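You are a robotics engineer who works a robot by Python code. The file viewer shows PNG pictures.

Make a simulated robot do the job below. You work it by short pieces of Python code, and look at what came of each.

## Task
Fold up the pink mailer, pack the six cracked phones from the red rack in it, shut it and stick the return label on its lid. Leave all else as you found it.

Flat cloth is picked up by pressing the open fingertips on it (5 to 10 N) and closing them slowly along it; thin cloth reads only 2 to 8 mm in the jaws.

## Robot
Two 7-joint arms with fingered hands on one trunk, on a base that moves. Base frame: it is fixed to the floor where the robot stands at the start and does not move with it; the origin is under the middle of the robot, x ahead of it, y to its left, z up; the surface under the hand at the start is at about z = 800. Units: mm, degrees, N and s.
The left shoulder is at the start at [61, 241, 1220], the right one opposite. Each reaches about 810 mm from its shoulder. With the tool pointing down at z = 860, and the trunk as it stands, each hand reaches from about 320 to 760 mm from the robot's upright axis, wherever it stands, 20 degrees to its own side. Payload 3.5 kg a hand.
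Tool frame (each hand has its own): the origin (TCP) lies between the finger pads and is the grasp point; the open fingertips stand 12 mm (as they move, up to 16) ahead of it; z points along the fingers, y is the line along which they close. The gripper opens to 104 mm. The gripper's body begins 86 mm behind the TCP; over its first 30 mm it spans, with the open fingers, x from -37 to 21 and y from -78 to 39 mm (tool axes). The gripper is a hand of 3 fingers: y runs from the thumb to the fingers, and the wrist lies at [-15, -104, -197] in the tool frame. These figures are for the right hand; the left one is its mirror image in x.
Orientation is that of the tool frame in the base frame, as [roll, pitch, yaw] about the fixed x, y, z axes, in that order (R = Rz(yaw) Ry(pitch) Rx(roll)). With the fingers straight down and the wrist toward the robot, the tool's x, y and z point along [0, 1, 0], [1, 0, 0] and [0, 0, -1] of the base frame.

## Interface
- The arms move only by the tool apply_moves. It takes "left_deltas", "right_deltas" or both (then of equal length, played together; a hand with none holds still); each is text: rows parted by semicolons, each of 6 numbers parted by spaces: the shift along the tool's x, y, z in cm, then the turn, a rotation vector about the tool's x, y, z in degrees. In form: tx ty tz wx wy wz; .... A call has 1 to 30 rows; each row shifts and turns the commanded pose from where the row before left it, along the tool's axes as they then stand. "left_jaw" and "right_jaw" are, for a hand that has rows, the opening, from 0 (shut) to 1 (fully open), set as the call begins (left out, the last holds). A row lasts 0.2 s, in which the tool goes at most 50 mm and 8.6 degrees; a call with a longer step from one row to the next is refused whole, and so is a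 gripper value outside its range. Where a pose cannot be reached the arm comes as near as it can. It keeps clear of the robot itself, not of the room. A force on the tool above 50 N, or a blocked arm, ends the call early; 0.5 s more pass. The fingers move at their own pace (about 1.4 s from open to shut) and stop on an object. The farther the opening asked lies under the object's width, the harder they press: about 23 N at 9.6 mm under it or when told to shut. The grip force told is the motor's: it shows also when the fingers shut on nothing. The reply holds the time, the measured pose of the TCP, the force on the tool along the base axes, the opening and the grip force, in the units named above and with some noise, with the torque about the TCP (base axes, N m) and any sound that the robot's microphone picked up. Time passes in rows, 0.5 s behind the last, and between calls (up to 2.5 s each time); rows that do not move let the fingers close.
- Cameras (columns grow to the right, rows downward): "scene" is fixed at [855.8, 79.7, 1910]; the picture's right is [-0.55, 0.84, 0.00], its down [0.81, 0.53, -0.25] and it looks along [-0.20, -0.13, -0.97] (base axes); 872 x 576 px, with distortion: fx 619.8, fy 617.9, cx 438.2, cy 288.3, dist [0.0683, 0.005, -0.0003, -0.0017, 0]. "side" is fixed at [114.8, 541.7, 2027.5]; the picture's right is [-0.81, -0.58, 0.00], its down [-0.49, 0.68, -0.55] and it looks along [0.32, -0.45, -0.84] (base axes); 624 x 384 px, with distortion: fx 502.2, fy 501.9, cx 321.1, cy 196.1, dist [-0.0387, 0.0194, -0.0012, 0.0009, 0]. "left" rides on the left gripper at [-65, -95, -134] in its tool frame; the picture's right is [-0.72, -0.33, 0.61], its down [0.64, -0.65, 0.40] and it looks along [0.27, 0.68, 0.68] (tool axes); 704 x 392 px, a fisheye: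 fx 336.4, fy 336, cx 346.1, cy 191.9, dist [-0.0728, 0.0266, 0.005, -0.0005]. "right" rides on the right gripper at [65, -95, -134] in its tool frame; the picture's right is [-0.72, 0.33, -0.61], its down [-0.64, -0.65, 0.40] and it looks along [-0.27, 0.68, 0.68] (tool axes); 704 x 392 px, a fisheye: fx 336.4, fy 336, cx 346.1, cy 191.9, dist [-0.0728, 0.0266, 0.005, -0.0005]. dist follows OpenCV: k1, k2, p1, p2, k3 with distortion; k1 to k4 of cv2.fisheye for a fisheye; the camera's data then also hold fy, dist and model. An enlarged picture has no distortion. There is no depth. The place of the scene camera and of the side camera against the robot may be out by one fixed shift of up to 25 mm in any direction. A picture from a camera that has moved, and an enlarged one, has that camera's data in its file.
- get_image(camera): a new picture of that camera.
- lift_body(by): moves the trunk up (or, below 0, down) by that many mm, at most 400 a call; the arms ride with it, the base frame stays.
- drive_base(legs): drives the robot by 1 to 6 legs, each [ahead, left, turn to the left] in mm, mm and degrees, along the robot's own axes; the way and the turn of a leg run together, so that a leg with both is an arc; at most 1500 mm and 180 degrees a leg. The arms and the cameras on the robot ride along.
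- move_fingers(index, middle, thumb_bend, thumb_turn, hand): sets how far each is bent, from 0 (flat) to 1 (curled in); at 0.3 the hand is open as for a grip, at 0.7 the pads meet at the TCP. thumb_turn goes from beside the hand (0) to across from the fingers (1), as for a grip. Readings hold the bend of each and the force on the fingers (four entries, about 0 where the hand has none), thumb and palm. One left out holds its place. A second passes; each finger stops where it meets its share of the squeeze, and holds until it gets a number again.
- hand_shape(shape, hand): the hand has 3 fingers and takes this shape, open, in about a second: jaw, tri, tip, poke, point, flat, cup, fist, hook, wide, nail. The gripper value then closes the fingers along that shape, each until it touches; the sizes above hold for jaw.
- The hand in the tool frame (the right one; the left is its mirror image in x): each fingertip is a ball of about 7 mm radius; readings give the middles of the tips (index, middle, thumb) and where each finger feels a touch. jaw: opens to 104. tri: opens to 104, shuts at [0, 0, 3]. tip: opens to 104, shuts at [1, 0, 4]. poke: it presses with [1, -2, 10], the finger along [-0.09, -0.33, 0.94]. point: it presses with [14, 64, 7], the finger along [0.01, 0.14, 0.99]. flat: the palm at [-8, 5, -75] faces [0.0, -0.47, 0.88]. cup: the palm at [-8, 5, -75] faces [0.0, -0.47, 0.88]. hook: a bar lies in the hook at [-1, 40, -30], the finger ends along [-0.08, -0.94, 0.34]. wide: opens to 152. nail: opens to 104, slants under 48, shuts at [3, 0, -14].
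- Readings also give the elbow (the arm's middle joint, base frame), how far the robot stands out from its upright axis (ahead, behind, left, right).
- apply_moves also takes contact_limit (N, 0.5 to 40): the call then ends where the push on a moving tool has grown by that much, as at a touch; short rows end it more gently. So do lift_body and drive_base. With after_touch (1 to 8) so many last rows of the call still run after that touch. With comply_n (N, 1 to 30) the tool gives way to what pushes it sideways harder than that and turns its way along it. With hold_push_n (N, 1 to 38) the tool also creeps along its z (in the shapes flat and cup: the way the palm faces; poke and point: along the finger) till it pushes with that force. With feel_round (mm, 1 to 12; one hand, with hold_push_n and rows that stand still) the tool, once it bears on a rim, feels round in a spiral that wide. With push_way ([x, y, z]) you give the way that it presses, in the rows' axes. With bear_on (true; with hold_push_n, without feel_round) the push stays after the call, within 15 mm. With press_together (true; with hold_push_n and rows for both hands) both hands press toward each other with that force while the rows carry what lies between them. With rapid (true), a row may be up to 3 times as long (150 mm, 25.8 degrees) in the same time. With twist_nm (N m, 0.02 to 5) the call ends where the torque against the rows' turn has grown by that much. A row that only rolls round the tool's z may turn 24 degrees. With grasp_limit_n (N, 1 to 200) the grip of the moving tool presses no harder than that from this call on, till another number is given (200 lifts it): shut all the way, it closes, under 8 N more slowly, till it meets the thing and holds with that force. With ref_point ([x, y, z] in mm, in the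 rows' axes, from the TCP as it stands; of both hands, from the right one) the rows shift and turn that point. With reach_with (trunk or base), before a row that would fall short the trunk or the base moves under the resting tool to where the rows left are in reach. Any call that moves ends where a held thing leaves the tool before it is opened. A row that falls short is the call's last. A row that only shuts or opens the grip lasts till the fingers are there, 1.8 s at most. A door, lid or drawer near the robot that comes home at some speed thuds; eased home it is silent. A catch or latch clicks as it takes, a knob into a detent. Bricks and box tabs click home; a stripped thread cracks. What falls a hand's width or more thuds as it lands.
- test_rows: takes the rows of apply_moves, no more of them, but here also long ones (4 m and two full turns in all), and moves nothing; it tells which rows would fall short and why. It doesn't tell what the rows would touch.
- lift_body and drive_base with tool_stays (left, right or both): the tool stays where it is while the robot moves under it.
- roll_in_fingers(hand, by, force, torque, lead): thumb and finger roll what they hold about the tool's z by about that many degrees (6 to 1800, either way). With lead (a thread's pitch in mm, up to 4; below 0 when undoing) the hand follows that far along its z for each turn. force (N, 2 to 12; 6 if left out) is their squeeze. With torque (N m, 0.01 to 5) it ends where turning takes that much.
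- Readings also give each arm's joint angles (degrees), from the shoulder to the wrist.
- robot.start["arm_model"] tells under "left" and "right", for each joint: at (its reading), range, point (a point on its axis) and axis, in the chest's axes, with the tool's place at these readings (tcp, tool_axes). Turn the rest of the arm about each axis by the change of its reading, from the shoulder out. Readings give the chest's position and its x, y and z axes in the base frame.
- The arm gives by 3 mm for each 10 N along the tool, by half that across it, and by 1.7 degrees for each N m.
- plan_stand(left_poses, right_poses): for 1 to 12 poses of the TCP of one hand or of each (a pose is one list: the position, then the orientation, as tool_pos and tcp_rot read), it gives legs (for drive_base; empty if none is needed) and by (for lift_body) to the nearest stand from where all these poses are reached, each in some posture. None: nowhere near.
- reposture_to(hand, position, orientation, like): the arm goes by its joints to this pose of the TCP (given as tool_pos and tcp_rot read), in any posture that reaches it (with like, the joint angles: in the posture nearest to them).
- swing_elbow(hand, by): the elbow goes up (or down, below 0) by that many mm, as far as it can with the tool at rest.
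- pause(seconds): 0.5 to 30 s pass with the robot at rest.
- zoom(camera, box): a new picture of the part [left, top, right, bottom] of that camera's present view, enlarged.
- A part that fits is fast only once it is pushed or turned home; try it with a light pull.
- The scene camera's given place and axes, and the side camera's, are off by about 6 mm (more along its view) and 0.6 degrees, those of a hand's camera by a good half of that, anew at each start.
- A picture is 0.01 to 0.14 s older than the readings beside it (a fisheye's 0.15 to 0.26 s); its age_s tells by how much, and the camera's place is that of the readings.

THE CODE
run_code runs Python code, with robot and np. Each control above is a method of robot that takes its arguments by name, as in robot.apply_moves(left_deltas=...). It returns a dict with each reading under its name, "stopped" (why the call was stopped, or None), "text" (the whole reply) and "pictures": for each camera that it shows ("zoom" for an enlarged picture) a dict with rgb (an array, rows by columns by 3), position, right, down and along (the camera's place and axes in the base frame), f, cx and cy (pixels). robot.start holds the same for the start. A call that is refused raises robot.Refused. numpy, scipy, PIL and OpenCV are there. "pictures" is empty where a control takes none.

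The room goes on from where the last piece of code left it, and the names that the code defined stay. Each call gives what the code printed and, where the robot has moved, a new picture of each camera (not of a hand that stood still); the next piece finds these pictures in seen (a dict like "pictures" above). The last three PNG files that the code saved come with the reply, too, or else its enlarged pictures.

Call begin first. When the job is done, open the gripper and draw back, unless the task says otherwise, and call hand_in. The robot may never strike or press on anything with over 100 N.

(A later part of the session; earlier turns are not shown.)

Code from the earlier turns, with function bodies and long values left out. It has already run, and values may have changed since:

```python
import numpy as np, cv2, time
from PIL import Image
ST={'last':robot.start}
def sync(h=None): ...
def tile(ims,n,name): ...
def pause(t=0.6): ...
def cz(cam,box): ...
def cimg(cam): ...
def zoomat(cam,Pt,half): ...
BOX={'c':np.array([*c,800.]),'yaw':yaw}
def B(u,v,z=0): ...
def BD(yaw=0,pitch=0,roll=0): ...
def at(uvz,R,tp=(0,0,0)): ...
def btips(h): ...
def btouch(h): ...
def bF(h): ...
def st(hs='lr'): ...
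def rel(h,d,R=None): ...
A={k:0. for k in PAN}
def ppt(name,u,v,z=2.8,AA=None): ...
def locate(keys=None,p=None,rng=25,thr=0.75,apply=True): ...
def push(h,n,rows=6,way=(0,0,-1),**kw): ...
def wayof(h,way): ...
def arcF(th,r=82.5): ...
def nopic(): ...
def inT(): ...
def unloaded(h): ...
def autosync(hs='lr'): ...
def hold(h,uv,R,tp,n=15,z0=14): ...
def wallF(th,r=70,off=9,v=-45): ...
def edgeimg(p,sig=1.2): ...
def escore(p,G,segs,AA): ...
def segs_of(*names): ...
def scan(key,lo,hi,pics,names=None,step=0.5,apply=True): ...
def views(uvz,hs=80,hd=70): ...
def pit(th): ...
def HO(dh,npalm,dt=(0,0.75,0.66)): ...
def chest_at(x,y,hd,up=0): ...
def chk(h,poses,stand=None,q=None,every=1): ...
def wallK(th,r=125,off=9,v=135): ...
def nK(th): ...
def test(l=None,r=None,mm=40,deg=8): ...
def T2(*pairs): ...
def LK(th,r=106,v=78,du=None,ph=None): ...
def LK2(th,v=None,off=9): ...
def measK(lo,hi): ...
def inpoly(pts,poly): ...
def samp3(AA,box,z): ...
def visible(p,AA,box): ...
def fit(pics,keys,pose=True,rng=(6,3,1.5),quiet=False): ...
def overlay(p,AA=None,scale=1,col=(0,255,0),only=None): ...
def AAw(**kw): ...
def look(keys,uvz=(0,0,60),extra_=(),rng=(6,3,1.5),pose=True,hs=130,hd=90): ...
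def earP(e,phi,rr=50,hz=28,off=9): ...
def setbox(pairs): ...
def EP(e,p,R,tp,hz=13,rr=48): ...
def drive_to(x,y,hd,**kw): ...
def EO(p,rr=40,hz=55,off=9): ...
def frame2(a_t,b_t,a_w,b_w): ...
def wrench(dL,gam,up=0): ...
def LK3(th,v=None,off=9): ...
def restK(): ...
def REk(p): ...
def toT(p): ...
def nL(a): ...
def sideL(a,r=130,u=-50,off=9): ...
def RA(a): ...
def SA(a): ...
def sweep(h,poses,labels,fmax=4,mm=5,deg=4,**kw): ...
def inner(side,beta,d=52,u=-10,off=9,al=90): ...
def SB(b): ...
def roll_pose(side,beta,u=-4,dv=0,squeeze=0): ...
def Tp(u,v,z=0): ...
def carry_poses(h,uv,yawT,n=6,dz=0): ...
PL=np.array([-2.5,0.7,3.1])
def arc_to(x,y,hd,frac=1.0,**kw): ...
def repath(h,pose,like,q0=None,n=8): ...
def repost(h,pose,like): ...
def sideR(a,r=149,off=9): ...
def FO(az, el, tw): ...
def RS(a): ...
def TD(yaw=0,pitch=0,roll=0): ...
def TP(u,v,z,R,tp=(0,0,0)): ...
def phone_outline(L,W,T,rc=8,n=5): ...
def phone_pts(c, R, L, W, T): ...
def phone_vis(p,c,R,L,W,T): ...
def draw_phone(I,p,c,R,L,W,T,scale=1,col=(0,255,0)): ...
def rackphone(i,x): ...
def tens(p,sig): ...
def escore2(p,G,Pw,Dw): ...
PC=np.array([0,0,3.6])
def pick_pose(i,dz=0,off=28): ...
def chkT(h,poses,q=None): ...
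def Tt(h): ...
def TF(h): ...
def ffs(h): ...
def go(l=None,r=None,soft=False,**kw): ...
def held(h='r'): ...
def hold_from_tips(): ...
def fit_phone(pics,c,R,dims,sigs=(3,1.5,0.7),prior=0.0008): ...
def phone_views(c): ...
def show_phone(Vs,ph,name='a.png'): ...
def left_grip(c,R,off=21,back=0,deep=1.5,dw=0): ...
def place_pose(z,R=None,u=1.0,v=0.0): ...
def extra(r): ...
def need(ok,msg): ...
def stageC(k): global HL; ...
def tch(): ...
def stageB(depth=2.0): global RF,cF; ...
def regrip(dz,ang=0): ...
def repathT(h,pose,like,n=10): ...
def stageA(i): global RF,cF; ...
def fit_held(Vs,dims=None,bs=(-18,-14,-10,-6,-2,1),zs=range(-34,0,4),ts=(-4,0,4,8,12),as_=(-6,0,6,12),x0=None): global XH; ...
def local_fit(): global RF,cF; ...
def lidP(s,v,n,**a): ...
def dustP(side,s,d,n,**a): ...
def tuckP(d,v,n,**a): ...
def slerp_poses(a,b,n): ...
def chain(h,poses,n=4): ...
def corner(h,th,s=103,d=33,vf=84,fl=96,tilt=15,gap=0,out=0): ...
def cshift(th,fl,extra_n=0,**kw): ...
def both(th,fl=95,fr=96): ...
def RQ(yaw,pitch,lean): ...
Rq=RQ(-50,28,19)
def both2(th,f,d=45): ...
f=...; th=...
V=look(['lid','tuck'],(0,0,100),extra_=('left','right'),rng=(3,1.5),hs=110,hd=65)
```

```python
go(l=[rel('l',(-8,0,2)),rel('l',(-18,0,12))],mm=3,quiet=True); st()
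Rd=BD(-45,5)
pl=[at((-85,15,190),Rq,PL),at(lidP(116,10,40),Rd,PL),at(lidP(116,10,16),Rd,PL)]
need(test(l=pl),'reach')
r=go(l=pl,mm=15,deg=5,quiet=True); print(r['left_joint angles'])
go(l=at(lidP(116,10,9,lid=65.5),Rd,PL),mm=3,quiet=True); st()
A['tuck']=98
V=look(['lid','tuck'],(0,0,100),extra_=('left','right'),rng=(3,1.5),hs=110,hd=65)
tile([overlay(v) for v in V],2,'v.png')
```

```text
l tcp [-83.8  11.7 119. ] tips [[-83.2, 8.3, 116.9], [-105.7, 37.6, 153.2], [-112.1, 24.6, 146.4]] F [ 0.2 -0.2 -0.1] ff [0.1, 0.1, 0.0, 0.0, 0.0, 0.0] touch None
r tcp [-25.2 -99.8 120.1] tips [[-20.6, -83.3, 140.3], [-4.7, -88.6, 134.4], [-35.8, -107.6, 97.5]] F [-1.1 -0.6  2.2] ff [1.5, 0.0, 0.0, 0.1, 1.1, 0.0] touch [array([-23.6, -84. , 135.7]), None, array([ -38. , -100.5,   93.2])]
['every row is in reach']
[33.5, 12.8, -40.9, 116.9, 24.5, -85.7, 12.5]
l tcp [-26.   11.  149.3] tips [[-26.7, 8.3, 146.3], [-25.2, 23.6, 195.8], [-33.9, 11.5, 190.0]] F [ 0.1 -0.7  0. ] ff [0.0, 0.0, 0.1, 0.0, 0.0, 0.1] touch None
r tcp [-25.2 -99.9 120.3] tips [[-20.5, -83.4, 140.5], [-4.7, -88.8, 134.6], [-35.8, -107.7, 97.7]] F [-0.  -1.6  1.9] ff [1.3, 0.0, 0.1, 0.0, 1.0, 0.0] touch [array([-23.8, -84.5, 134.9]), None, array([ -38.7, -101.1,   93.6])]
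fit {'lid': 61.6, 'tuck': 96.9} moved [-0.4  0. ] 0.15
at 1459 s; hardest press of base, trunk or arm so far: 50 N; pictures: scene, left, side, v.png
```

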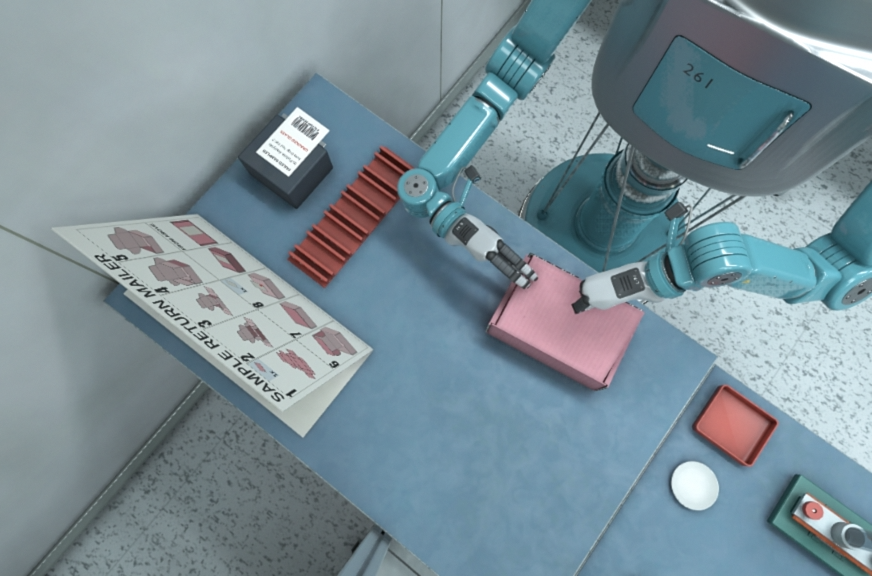

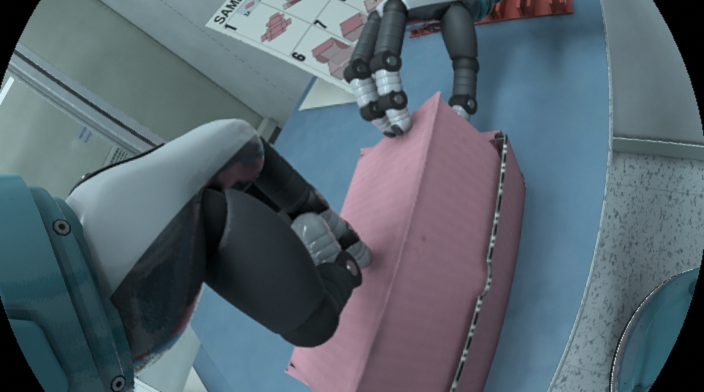

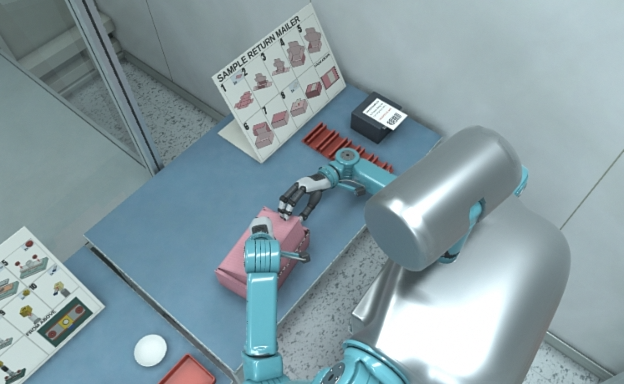

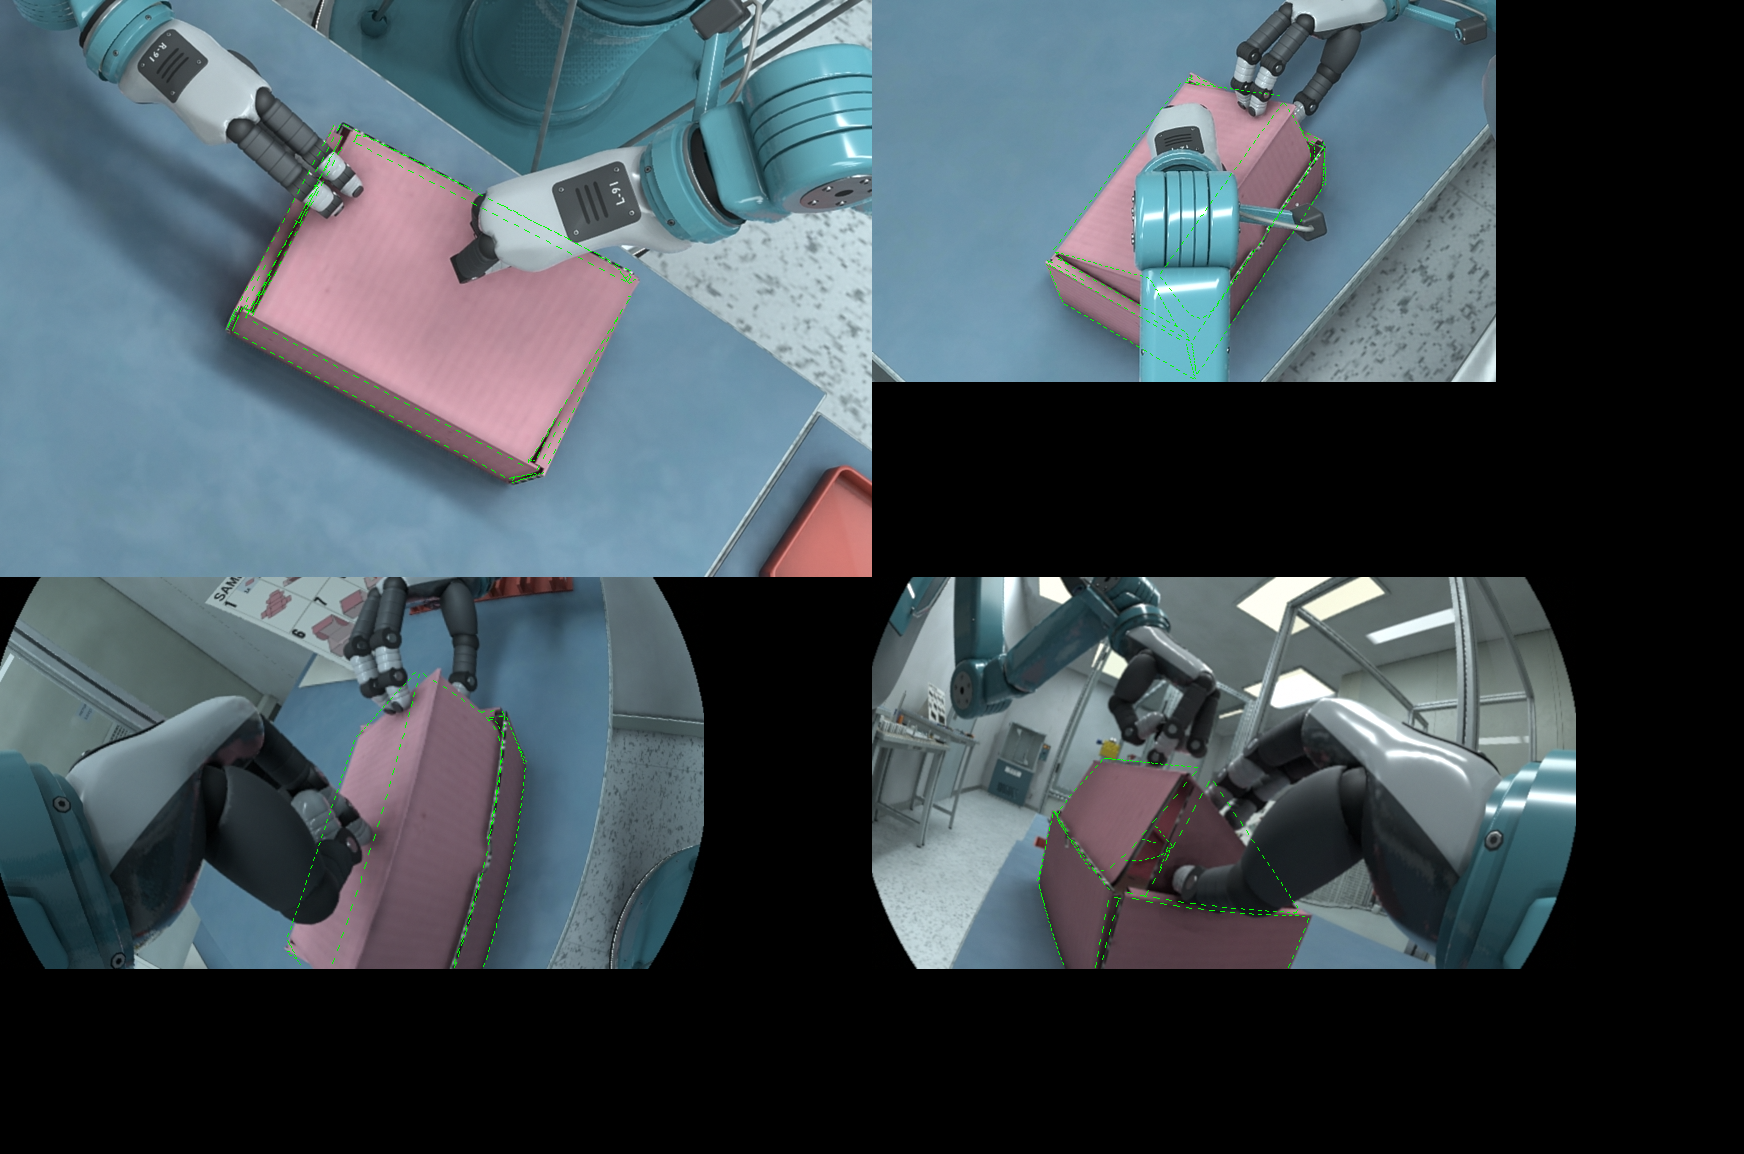

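```python
A['lid']=66; A['tuck']=96
go(l=at(lidP(116,10,9,lid=67.5),Rd,PL),mm=2,quiet=True); st()
go(r=[rel('r',(0,-8,2)),rel('r',(0,-25,5)),rel('r',(0,-70,30))],mm=5,quiet=True); st()
for th in [70,74,78,82,85,88,90]:
    go(l=at(lidP(116,10,9,lid=th),Rd,PL),mm=3,quiet=True)
    ff=ST['last']['left_finger forces']; print(th,bF('l'),ff,btips('l')[0],extra(ST['last']))
    if max(ff)>8: break
A['lid']=th-2; A['tuck']=88
tile([overlay(v) for v in [zoomat('scene',B(0,0,80),100),zoomat('side',B(0,0,60),60),cimg('left'),cimg('right')]],2,'v.png')
```

```text
l tcp [-27.1  12.2 144.2] tips [[-27.6, 9.5, 141.2], [-26.4, 24.8, 190.6], [-35.0, 12.6, 184.8]] F [ 1.2 -0.3  2.6] ff [2.2, 0.1, 0.0, 0.1, 0.0, 0.0] touch [array([-28. ,   6.7, 134.4]), None, None]
r tcp [-25.2 -99.9 120. ] tips [[-21.2, -85.2, 139.5], [-4.6, -88.8, 134.3], [-35.8, -107.6, 97.4]] F [ 0.2 -1.1 -0.4] ff [0.5, 0.1, 0.0, 0.0, 1.1, 0.1] touch [array([-24. , -84.3, 133.6]), None, array([ -38.9, -100.9,   92.8])]
STOPPED stopped in row 3 (right hand): the held thing left the tool; the commanded pose is now the measured one
l tcp [-27.   12.5 143.8] tips [[-27.8, 11.2, 141.1], [-26.3, 25.1, 190.2], [-34.9, 13.0, 184.5]] F [ 0.9 -0.6  1.3] ff [1.2, 0.0, 0.0, 0.0, 0.1, 0.0] touch [array([-28.5,   8.4, 134. ]), None, None]
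r tcp [ -25.4 -102.6  119.3] tips [[-21.5, -87.9, 138.8], [-5.6, -91.7, 134.2], [-35.7, -111.3, 98.5]] F [-0.7  0.5 -0.4] ff [0.0, 0.0, 0.0, 0.0, 0.0, 0.1] touch None
70 [0.1 0.3 2.3] [1.6, 0.0, 0.0, 0.1, 0.1, 0.1] [-29.9  10.2 138.6] []
74 [1.  0.1 2.1] [2.7, 0.0, 0.0, 0.0, 0.1, 0.0] [-31.9   9.  130.8] []
78 [ 1.2 -1.   2.6] [2.4, 0.1, 0.0, 0.0, 0.0, 0.0] [-35.    9.3 120.8] []
82 [1.6 0.9 1.5] [2.0, 0.0, 0.0, 0.0, 0.0, 0.0] [-38.6  11.6 114. ] []
85 [ 0.4 -1.   2.4] [2.0, 0.1, 0.0, 0.1, 0.1, 0.1] [-39.3  10.  109.9] []
88 [ 0.5 -0.2  1.8] [1.8, 0.0, 0.1, 0.1, 0.0, 0.1] [-40.6  10.  102.3] []
90 [ 0.4 -0.1  2.3] [0.9, 0.0, 0.0, 0.0, 0.1, 0.0] [-40.5   9.2  99.1] []
at 1468 s; hardest press of base, trunk or arm so far: 50 N; pictures: scene, right, left, side, v.png
```

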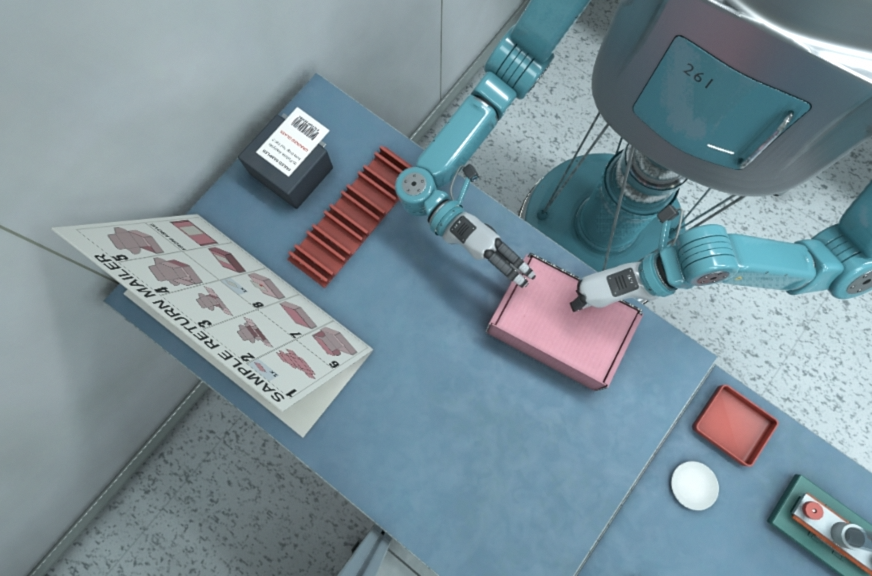

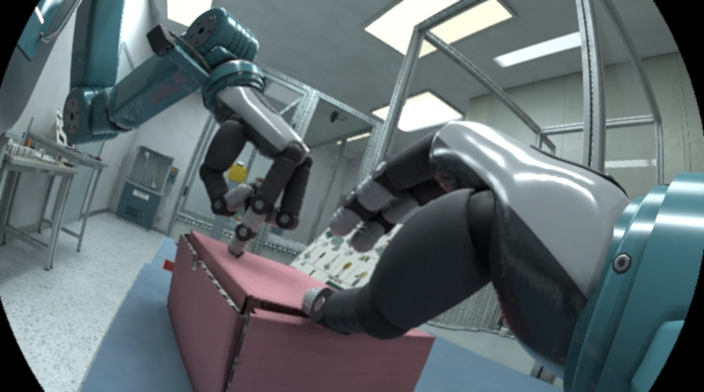

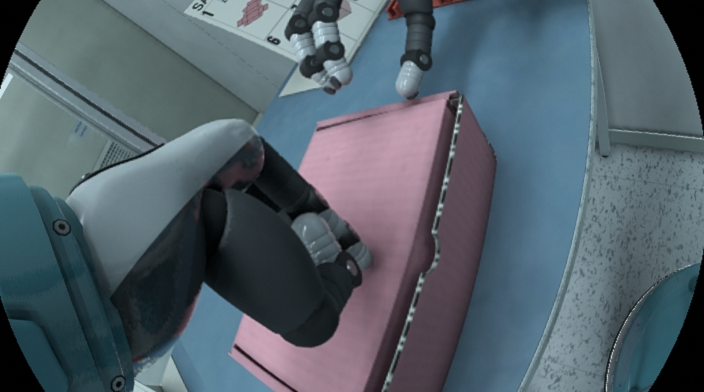

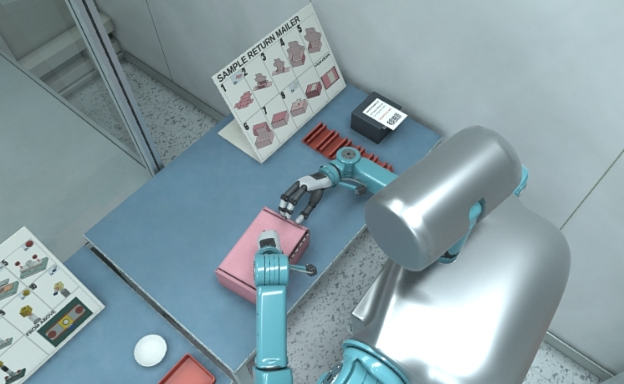

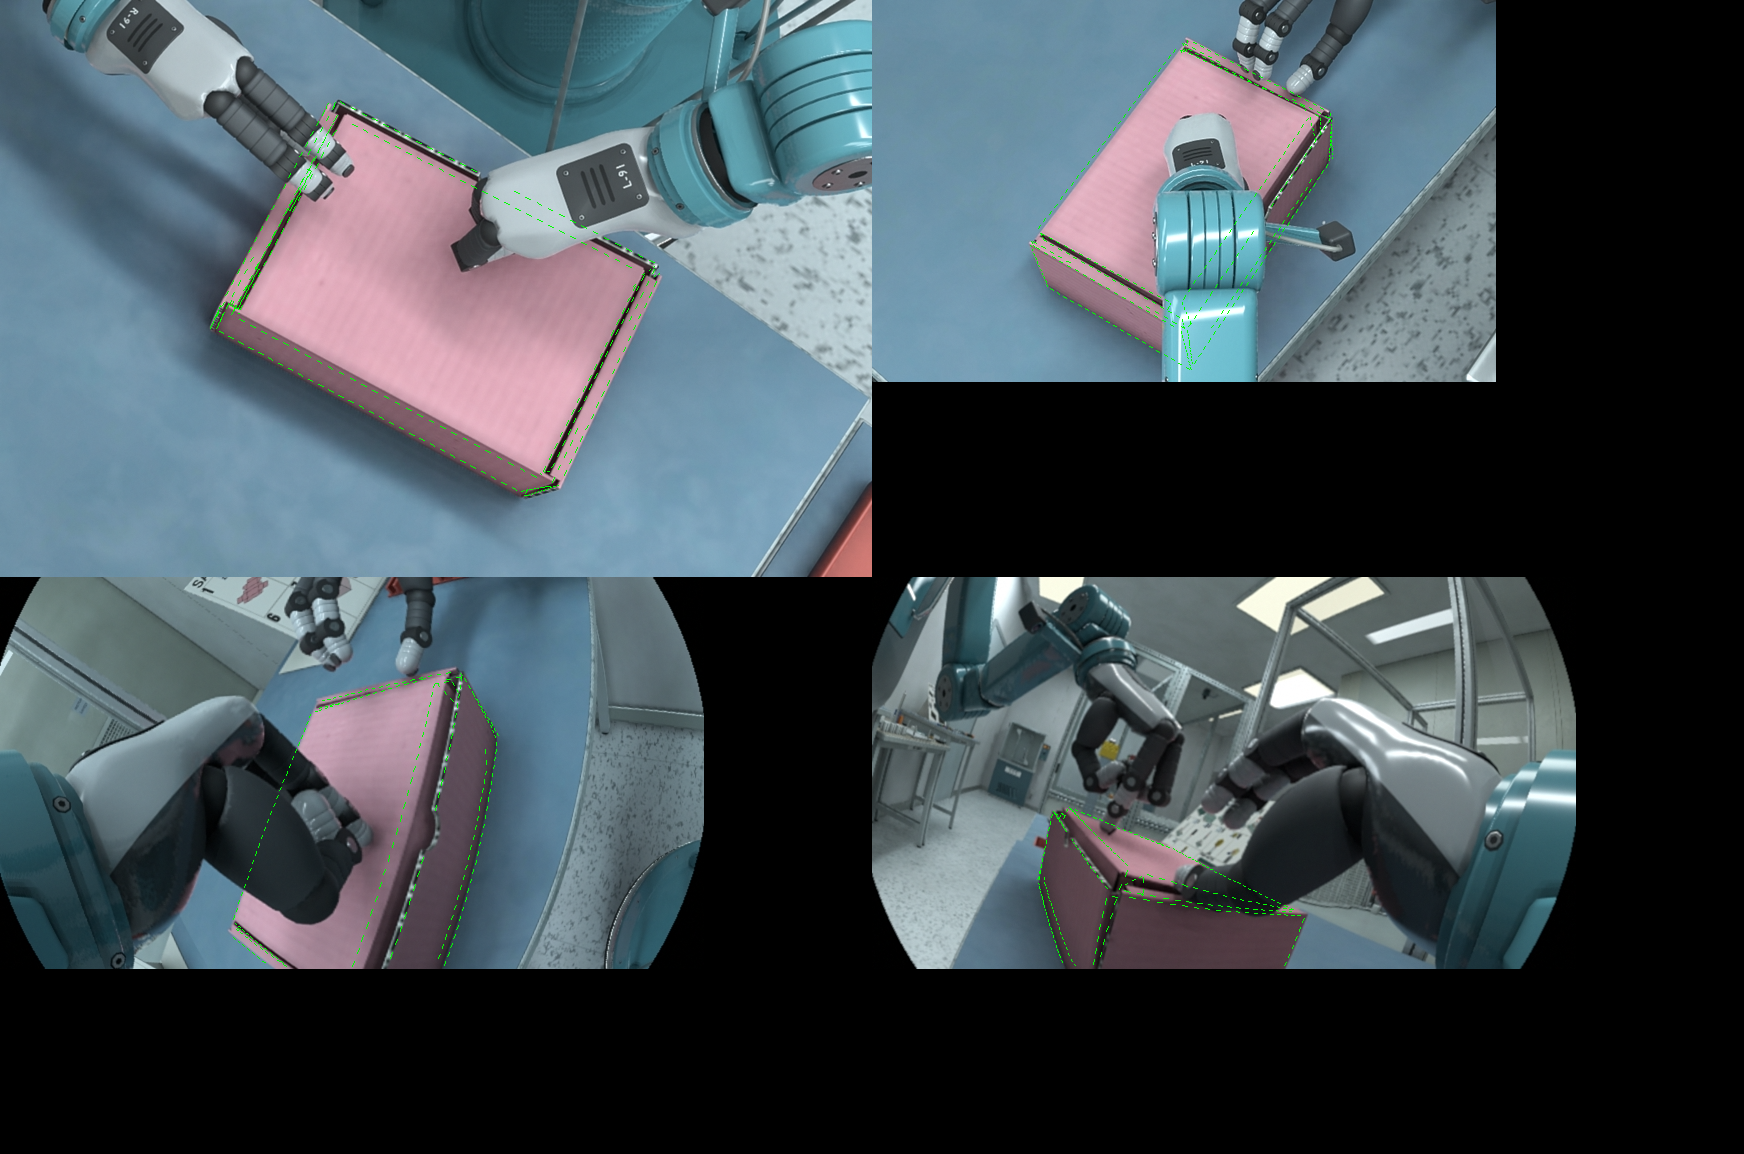

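```python
sync('r'); go(r=[rel('r',(0,-25,8)),rel('r',(-10,-60,50))],mm=8,quiet=True)
for th in [91,92,93,94,95,96]:
    go(l=at(lidP(116,10,9,lid=th),Rd,PL),mm=2,quiet=True)
    ff=ST['last']['left_finger forces']; print(th,bF('l'),ff,btips('l')[0],btouch('l'),extra(ST['last']))
    if max(ff)>4.5: break
A['lid']=92.5; A['tuck']=84
tile([overlay(v) for v in [zoomat('scene',B(0,0,80),100),zoomat('side',B(0,0,60),60),cimg('left'),cimg('right')]],2,'v.png')
```

```text
91 [-0.2  0.3  1.9] [1.6, 0.0, 0.1, 0.0, 0.0, 0.0] [-40.1  10.   97. ] [array([-39.6,   5.4,  88.9]), None, None] []
92 [0.4 0.3 1. ] [1.7, 0.0, 0.0, 0.0, 0.1, 0.0] [-41.6   9.1  94.5] [array([-40.7,   5.3,  86.4]), None, None] []
93 [ 0.8 -0.2  0.7] [0.9, 0.1, 0.0, 0.0, 0.0, 0.0] [-46.5  12.3  91.8] [array([-44.7,   8.2,  85. ]), None, None] []
94 [ 0.5 -0.5  2.4] [1.9, 0.0, 0.0, 0.1, 0.0, 0.0] [-43.2  11.6  90.3] [array([-41.6,   6.4,  83.8]), None, None] []
95 [-1.2  1.3  3.8] [3.6, 0.1, 0.0, 0.0, 0.0, 0.0] [-42.    9.8  89.8] [array([-42.2,   5.6,  82.5]), None, None] []
96 [-1.   0.5  7.4] [7.7, 0.0, 0.1, 0.0, 0.1, 0.1] [-43.1  10.3  89.1] [array([-42.8,   5. ,  81.7]), None, None] []
at 1476 s; hardest press of base, trunk or arm so far: 50 N; pictures: scene, right, left, side, v.png
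```

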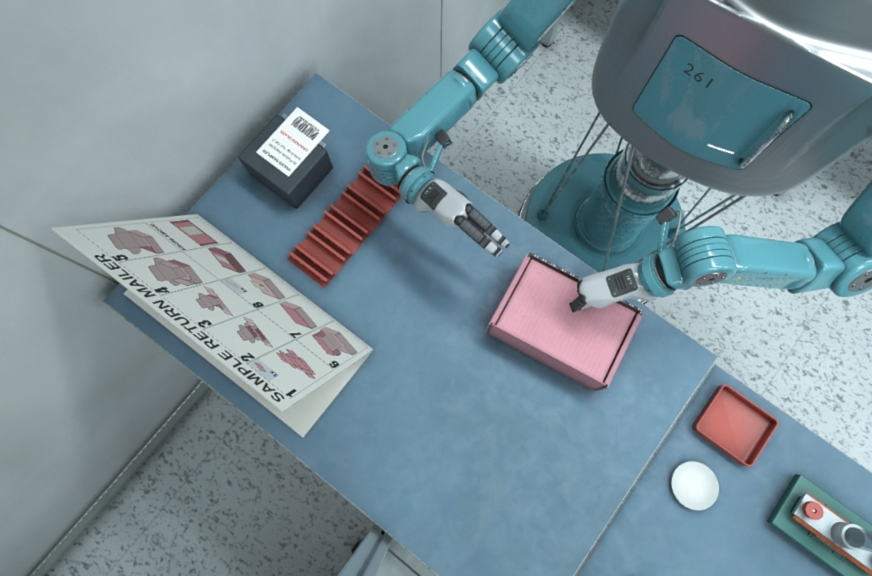

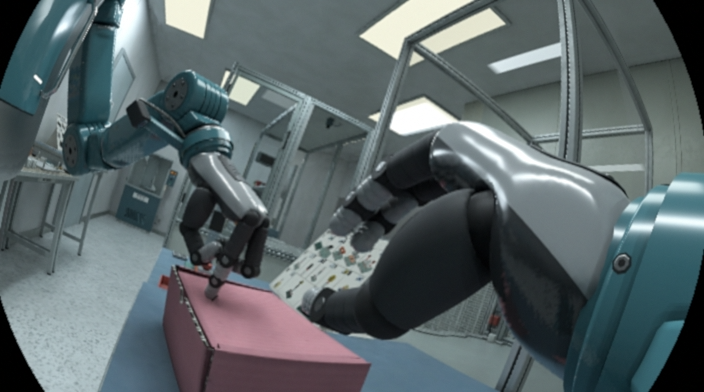

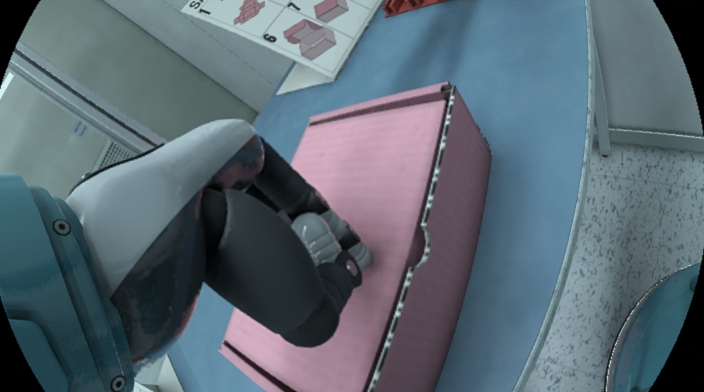

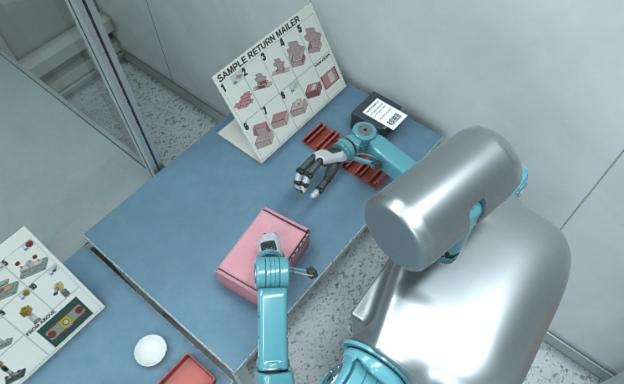

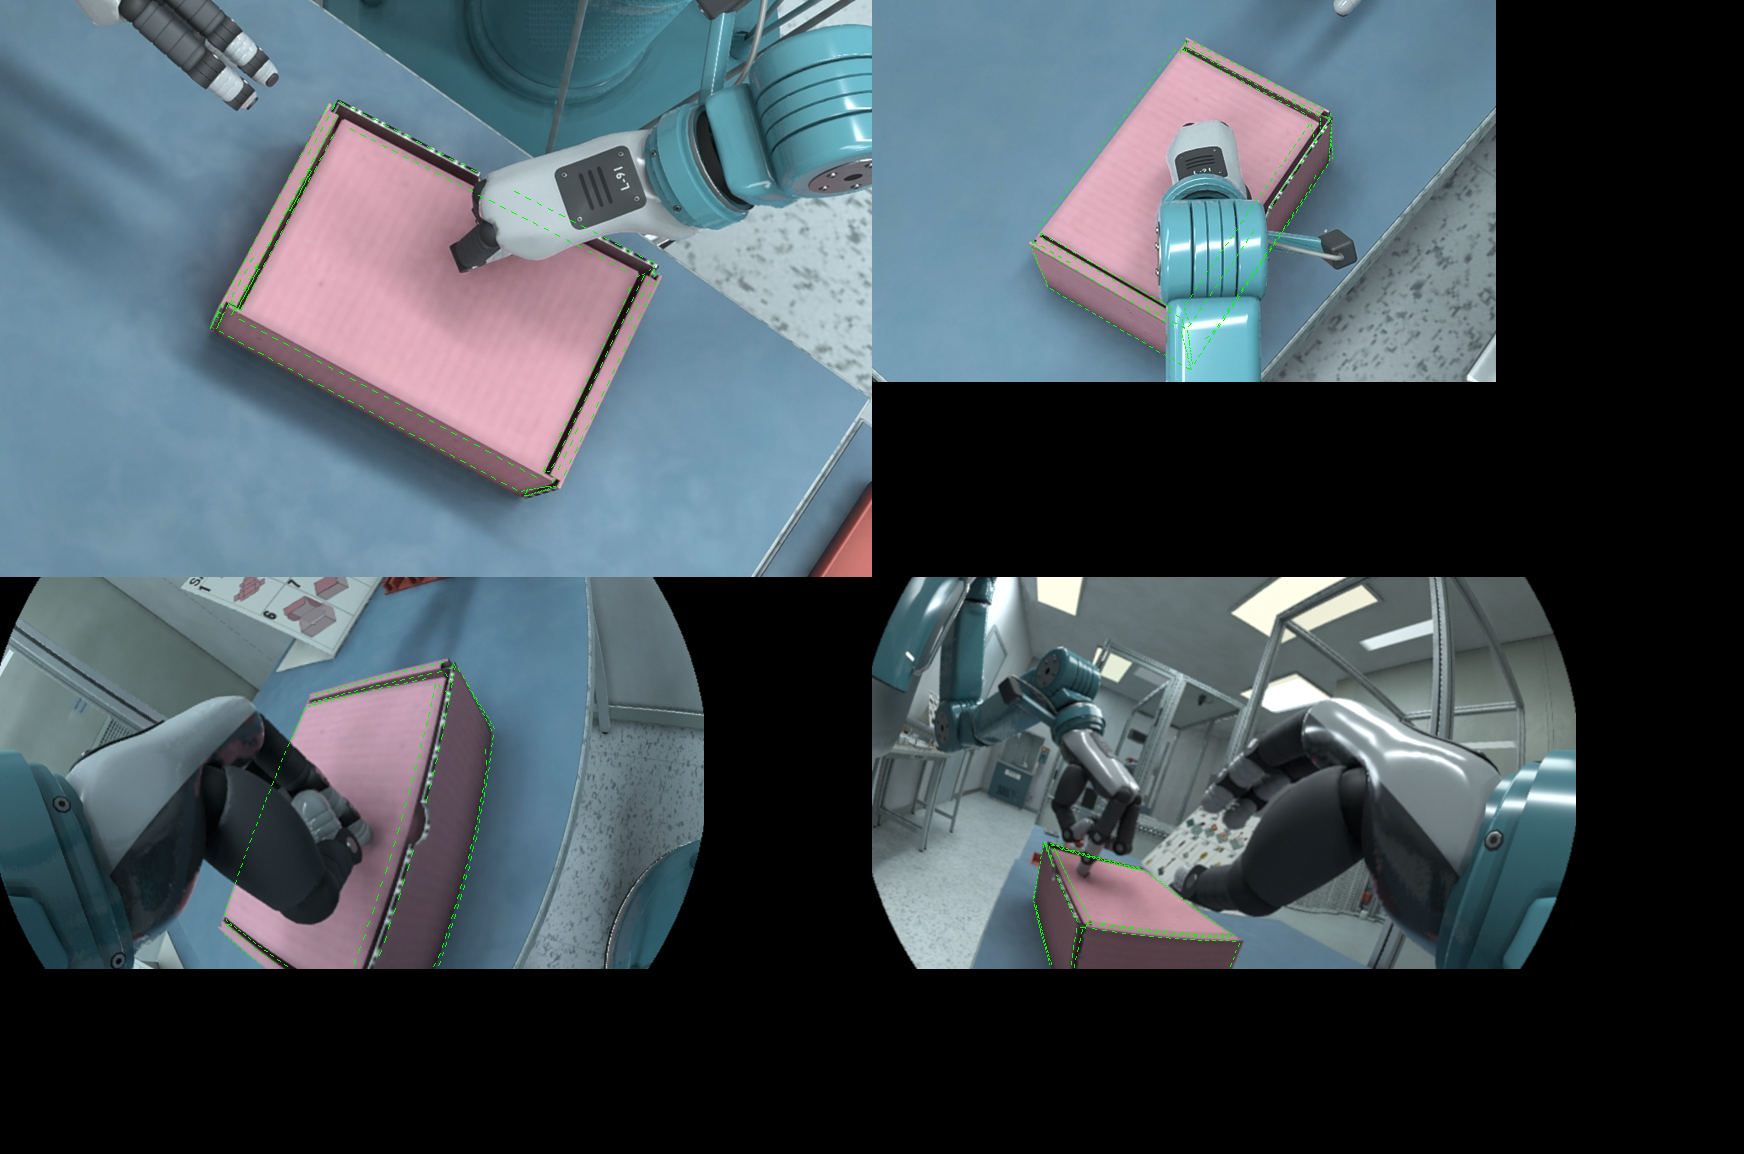

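```python
for th in [95,94,93,92,91,90,88]:
    go(l=at(lidP(116,10,9,lid=th),Rd,PL),mm=2,quiet=True)
    ff=ST['last']['left_finger forces']; print(th,bF('l'),ff,btips('l')[0])
go(l=at((-30,30,125),Rd,PL),mm=6,quiet=True); st('l')
pause(5)
V=[zoomat('scene',B(0,0,80),100),zoomat('side',B(0,0,60),60),cimg('left'),zoomat('right',B(-20,0,80),90)]
tile([Image.fromarray(v['rgb']) for v in V],2,'v.png')
```

```text
95 [-0.7  1.2  3.3] [3.1, 0.0, 0.0, 0.0, 0.0, 0.1] [-43.5  10.5  89. ]
94 [-0.9 -0.4  1.7] [1.5, 0.1, 0.0, 0.1, 0.1, 0.0] [-39.2   8.2  89.9]
93 [-0.5 -0.3 -0.2] [0.0, 0.0, 0.0, 0.0, 0.0, 0.1] [-41.8   9.7  90.6]
92 [-0.7 -0.1  0. ] [0.1, 0.0, 0.1, 0.0, 0.0, 0.1] [-42.4  10.5  94.4]
91 [-0.4 -0.2  0.5] [0.1, 0.0, 0.1, 0.1, 0.0, 0.1] [-42.8  10.   95.9]
90 [ 1.5 -0.7  0. ] [0.1, 0.1, 0.0, 0.0, 0.0, 0.0] [-41.8   9.   98.8]
88 [-0.5  0.1 -0.6] [0.1, 0.0, 0.0, 0.1, 0.0, 0.0] [-42.3  10.7 102. ]
l tcp [-28.2  31.6 128.3] tips [[-29.5, 29.8, 125.5], [-27.4, 44.3, 174.7], [-36.1, 32.1, 169.0]] F [0.2 0.2 0.8] ff [0.1, 0.0, 0.0, 0.1, 0.0, 0.1] touch None
at 1487 s; hardest press of base, trunk or arm so far: 50 N; pictures: scene, left, side, v.png
```

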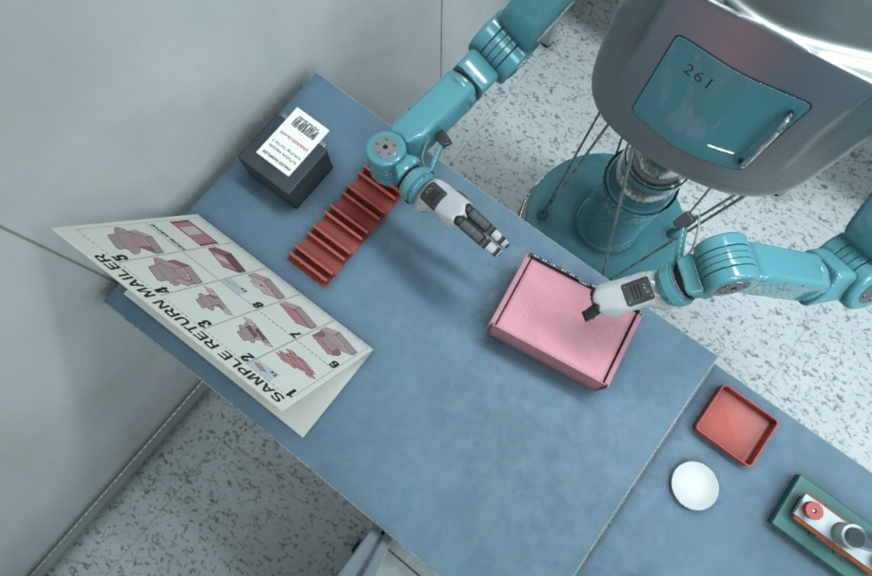

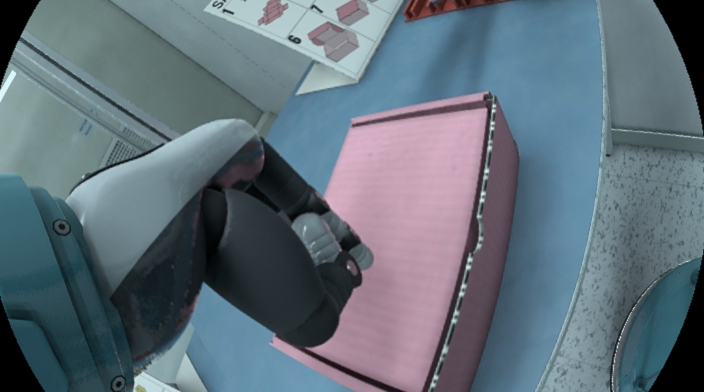

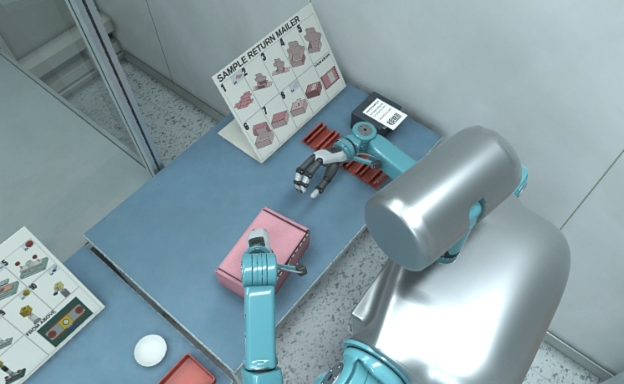

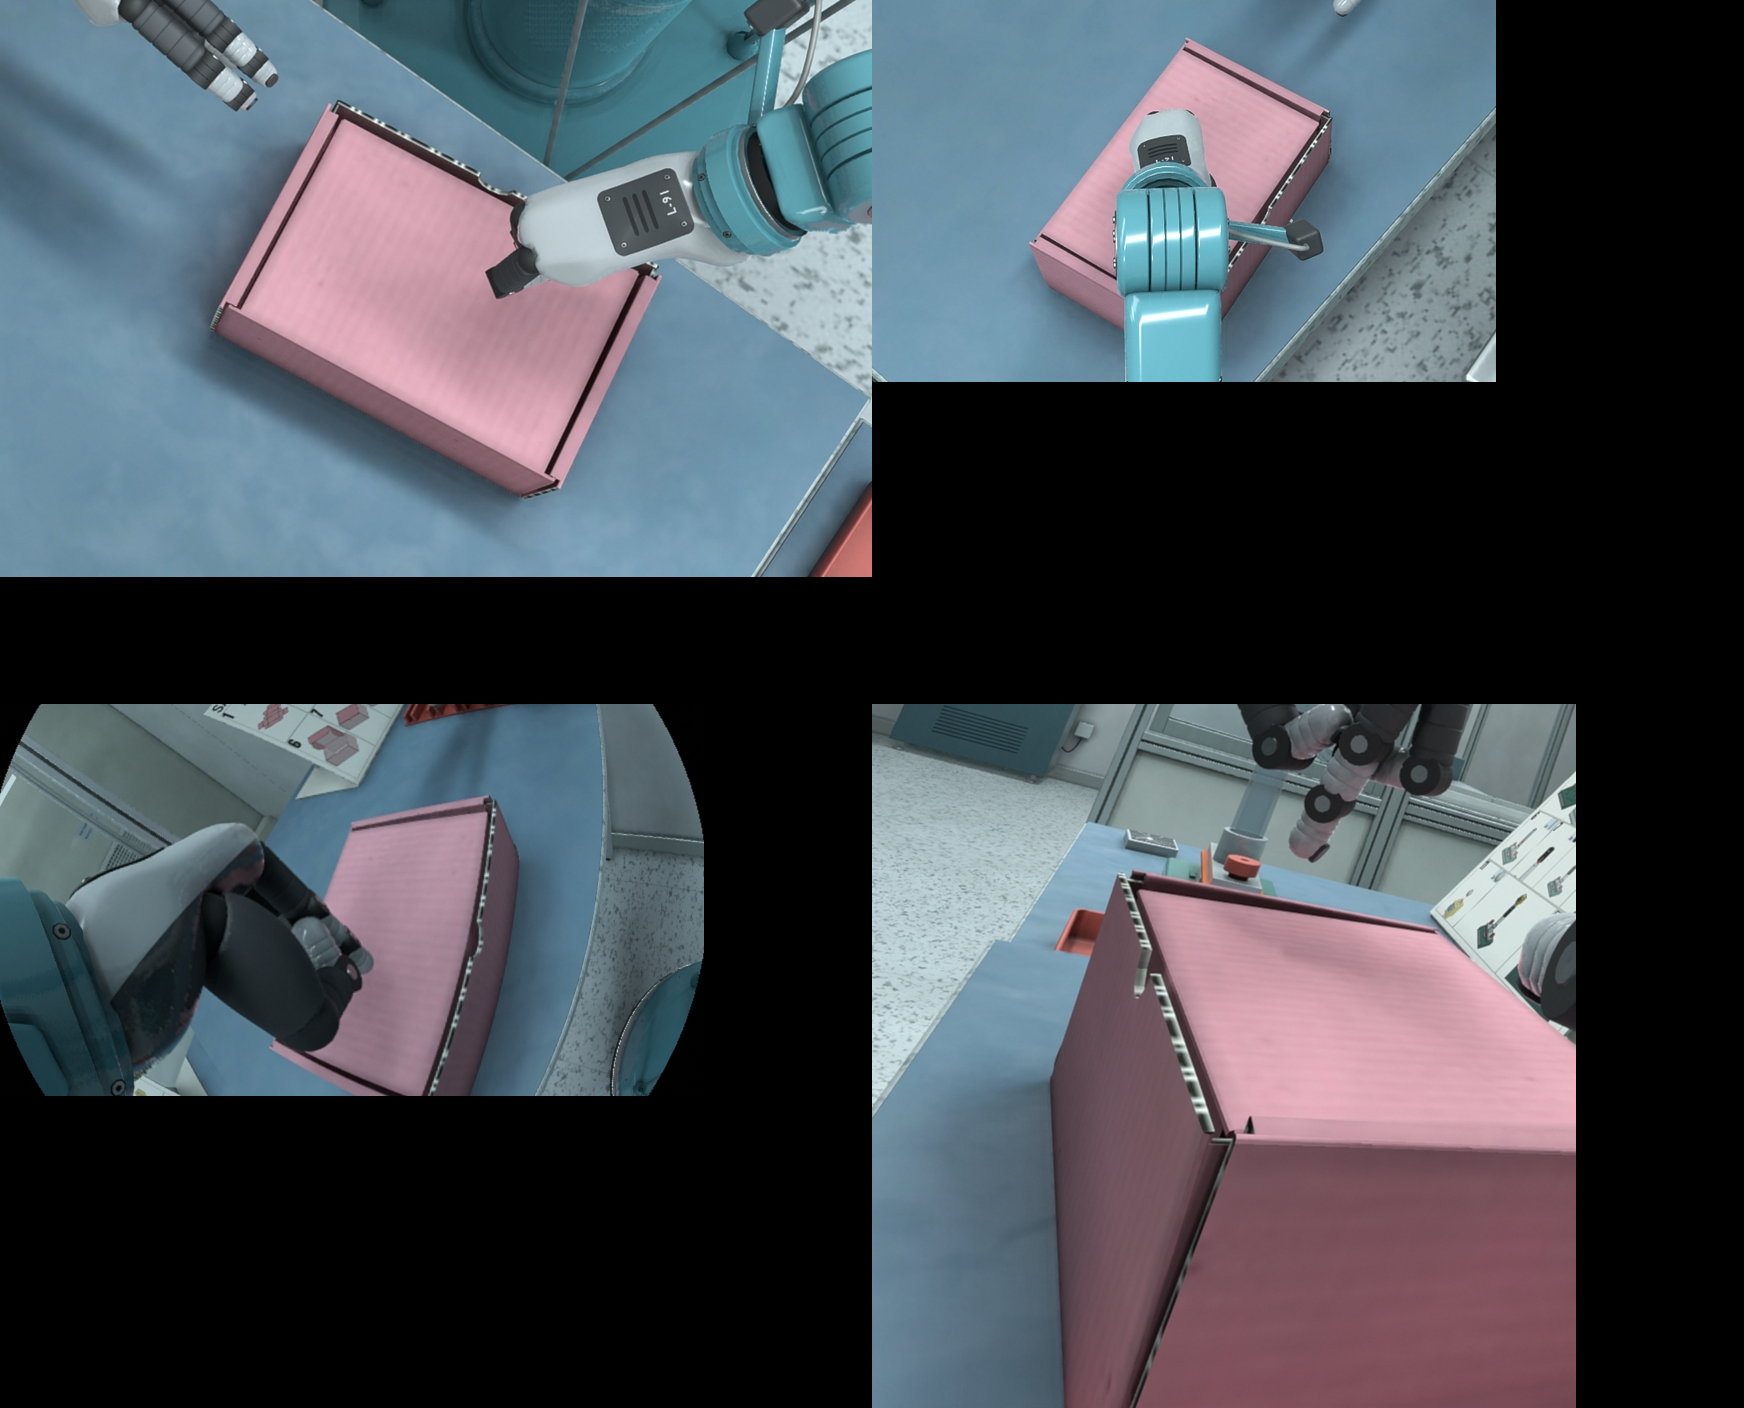

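```python
A['lid']=94; A['tuck']=83
go(r=at((-20,-150,230),BD(70,25),PC),l=at((-30,60,170),Rd,PL),quiet=True,mm=20); print(ST['last']['right_joint angles'])
s1=cz('scene',[215,95,365,215]); s2=cz('side',[330,80,430,150])
tile([Image.fromarray(s1['rgb']),Image.fromarray(s2['rgb']).resize((int(s2['rgb'].shape[1]*1.4),int(s2['rgb'].shape[0]*1.4)),Image.BICUBIC)],2,'v.png'); print(s1['rgb'].shape,s2['rgb'].shape)
```

```text
[29.5, 31.0, -7.6, 108.8, 86.2, -81.7, -42.4]
(577, 872, 3) (382, 624, 3)
at 1489 s; hardest press of base, trunk or arm so far: 50 N; pictures: scene, right, left, side, v.png
```

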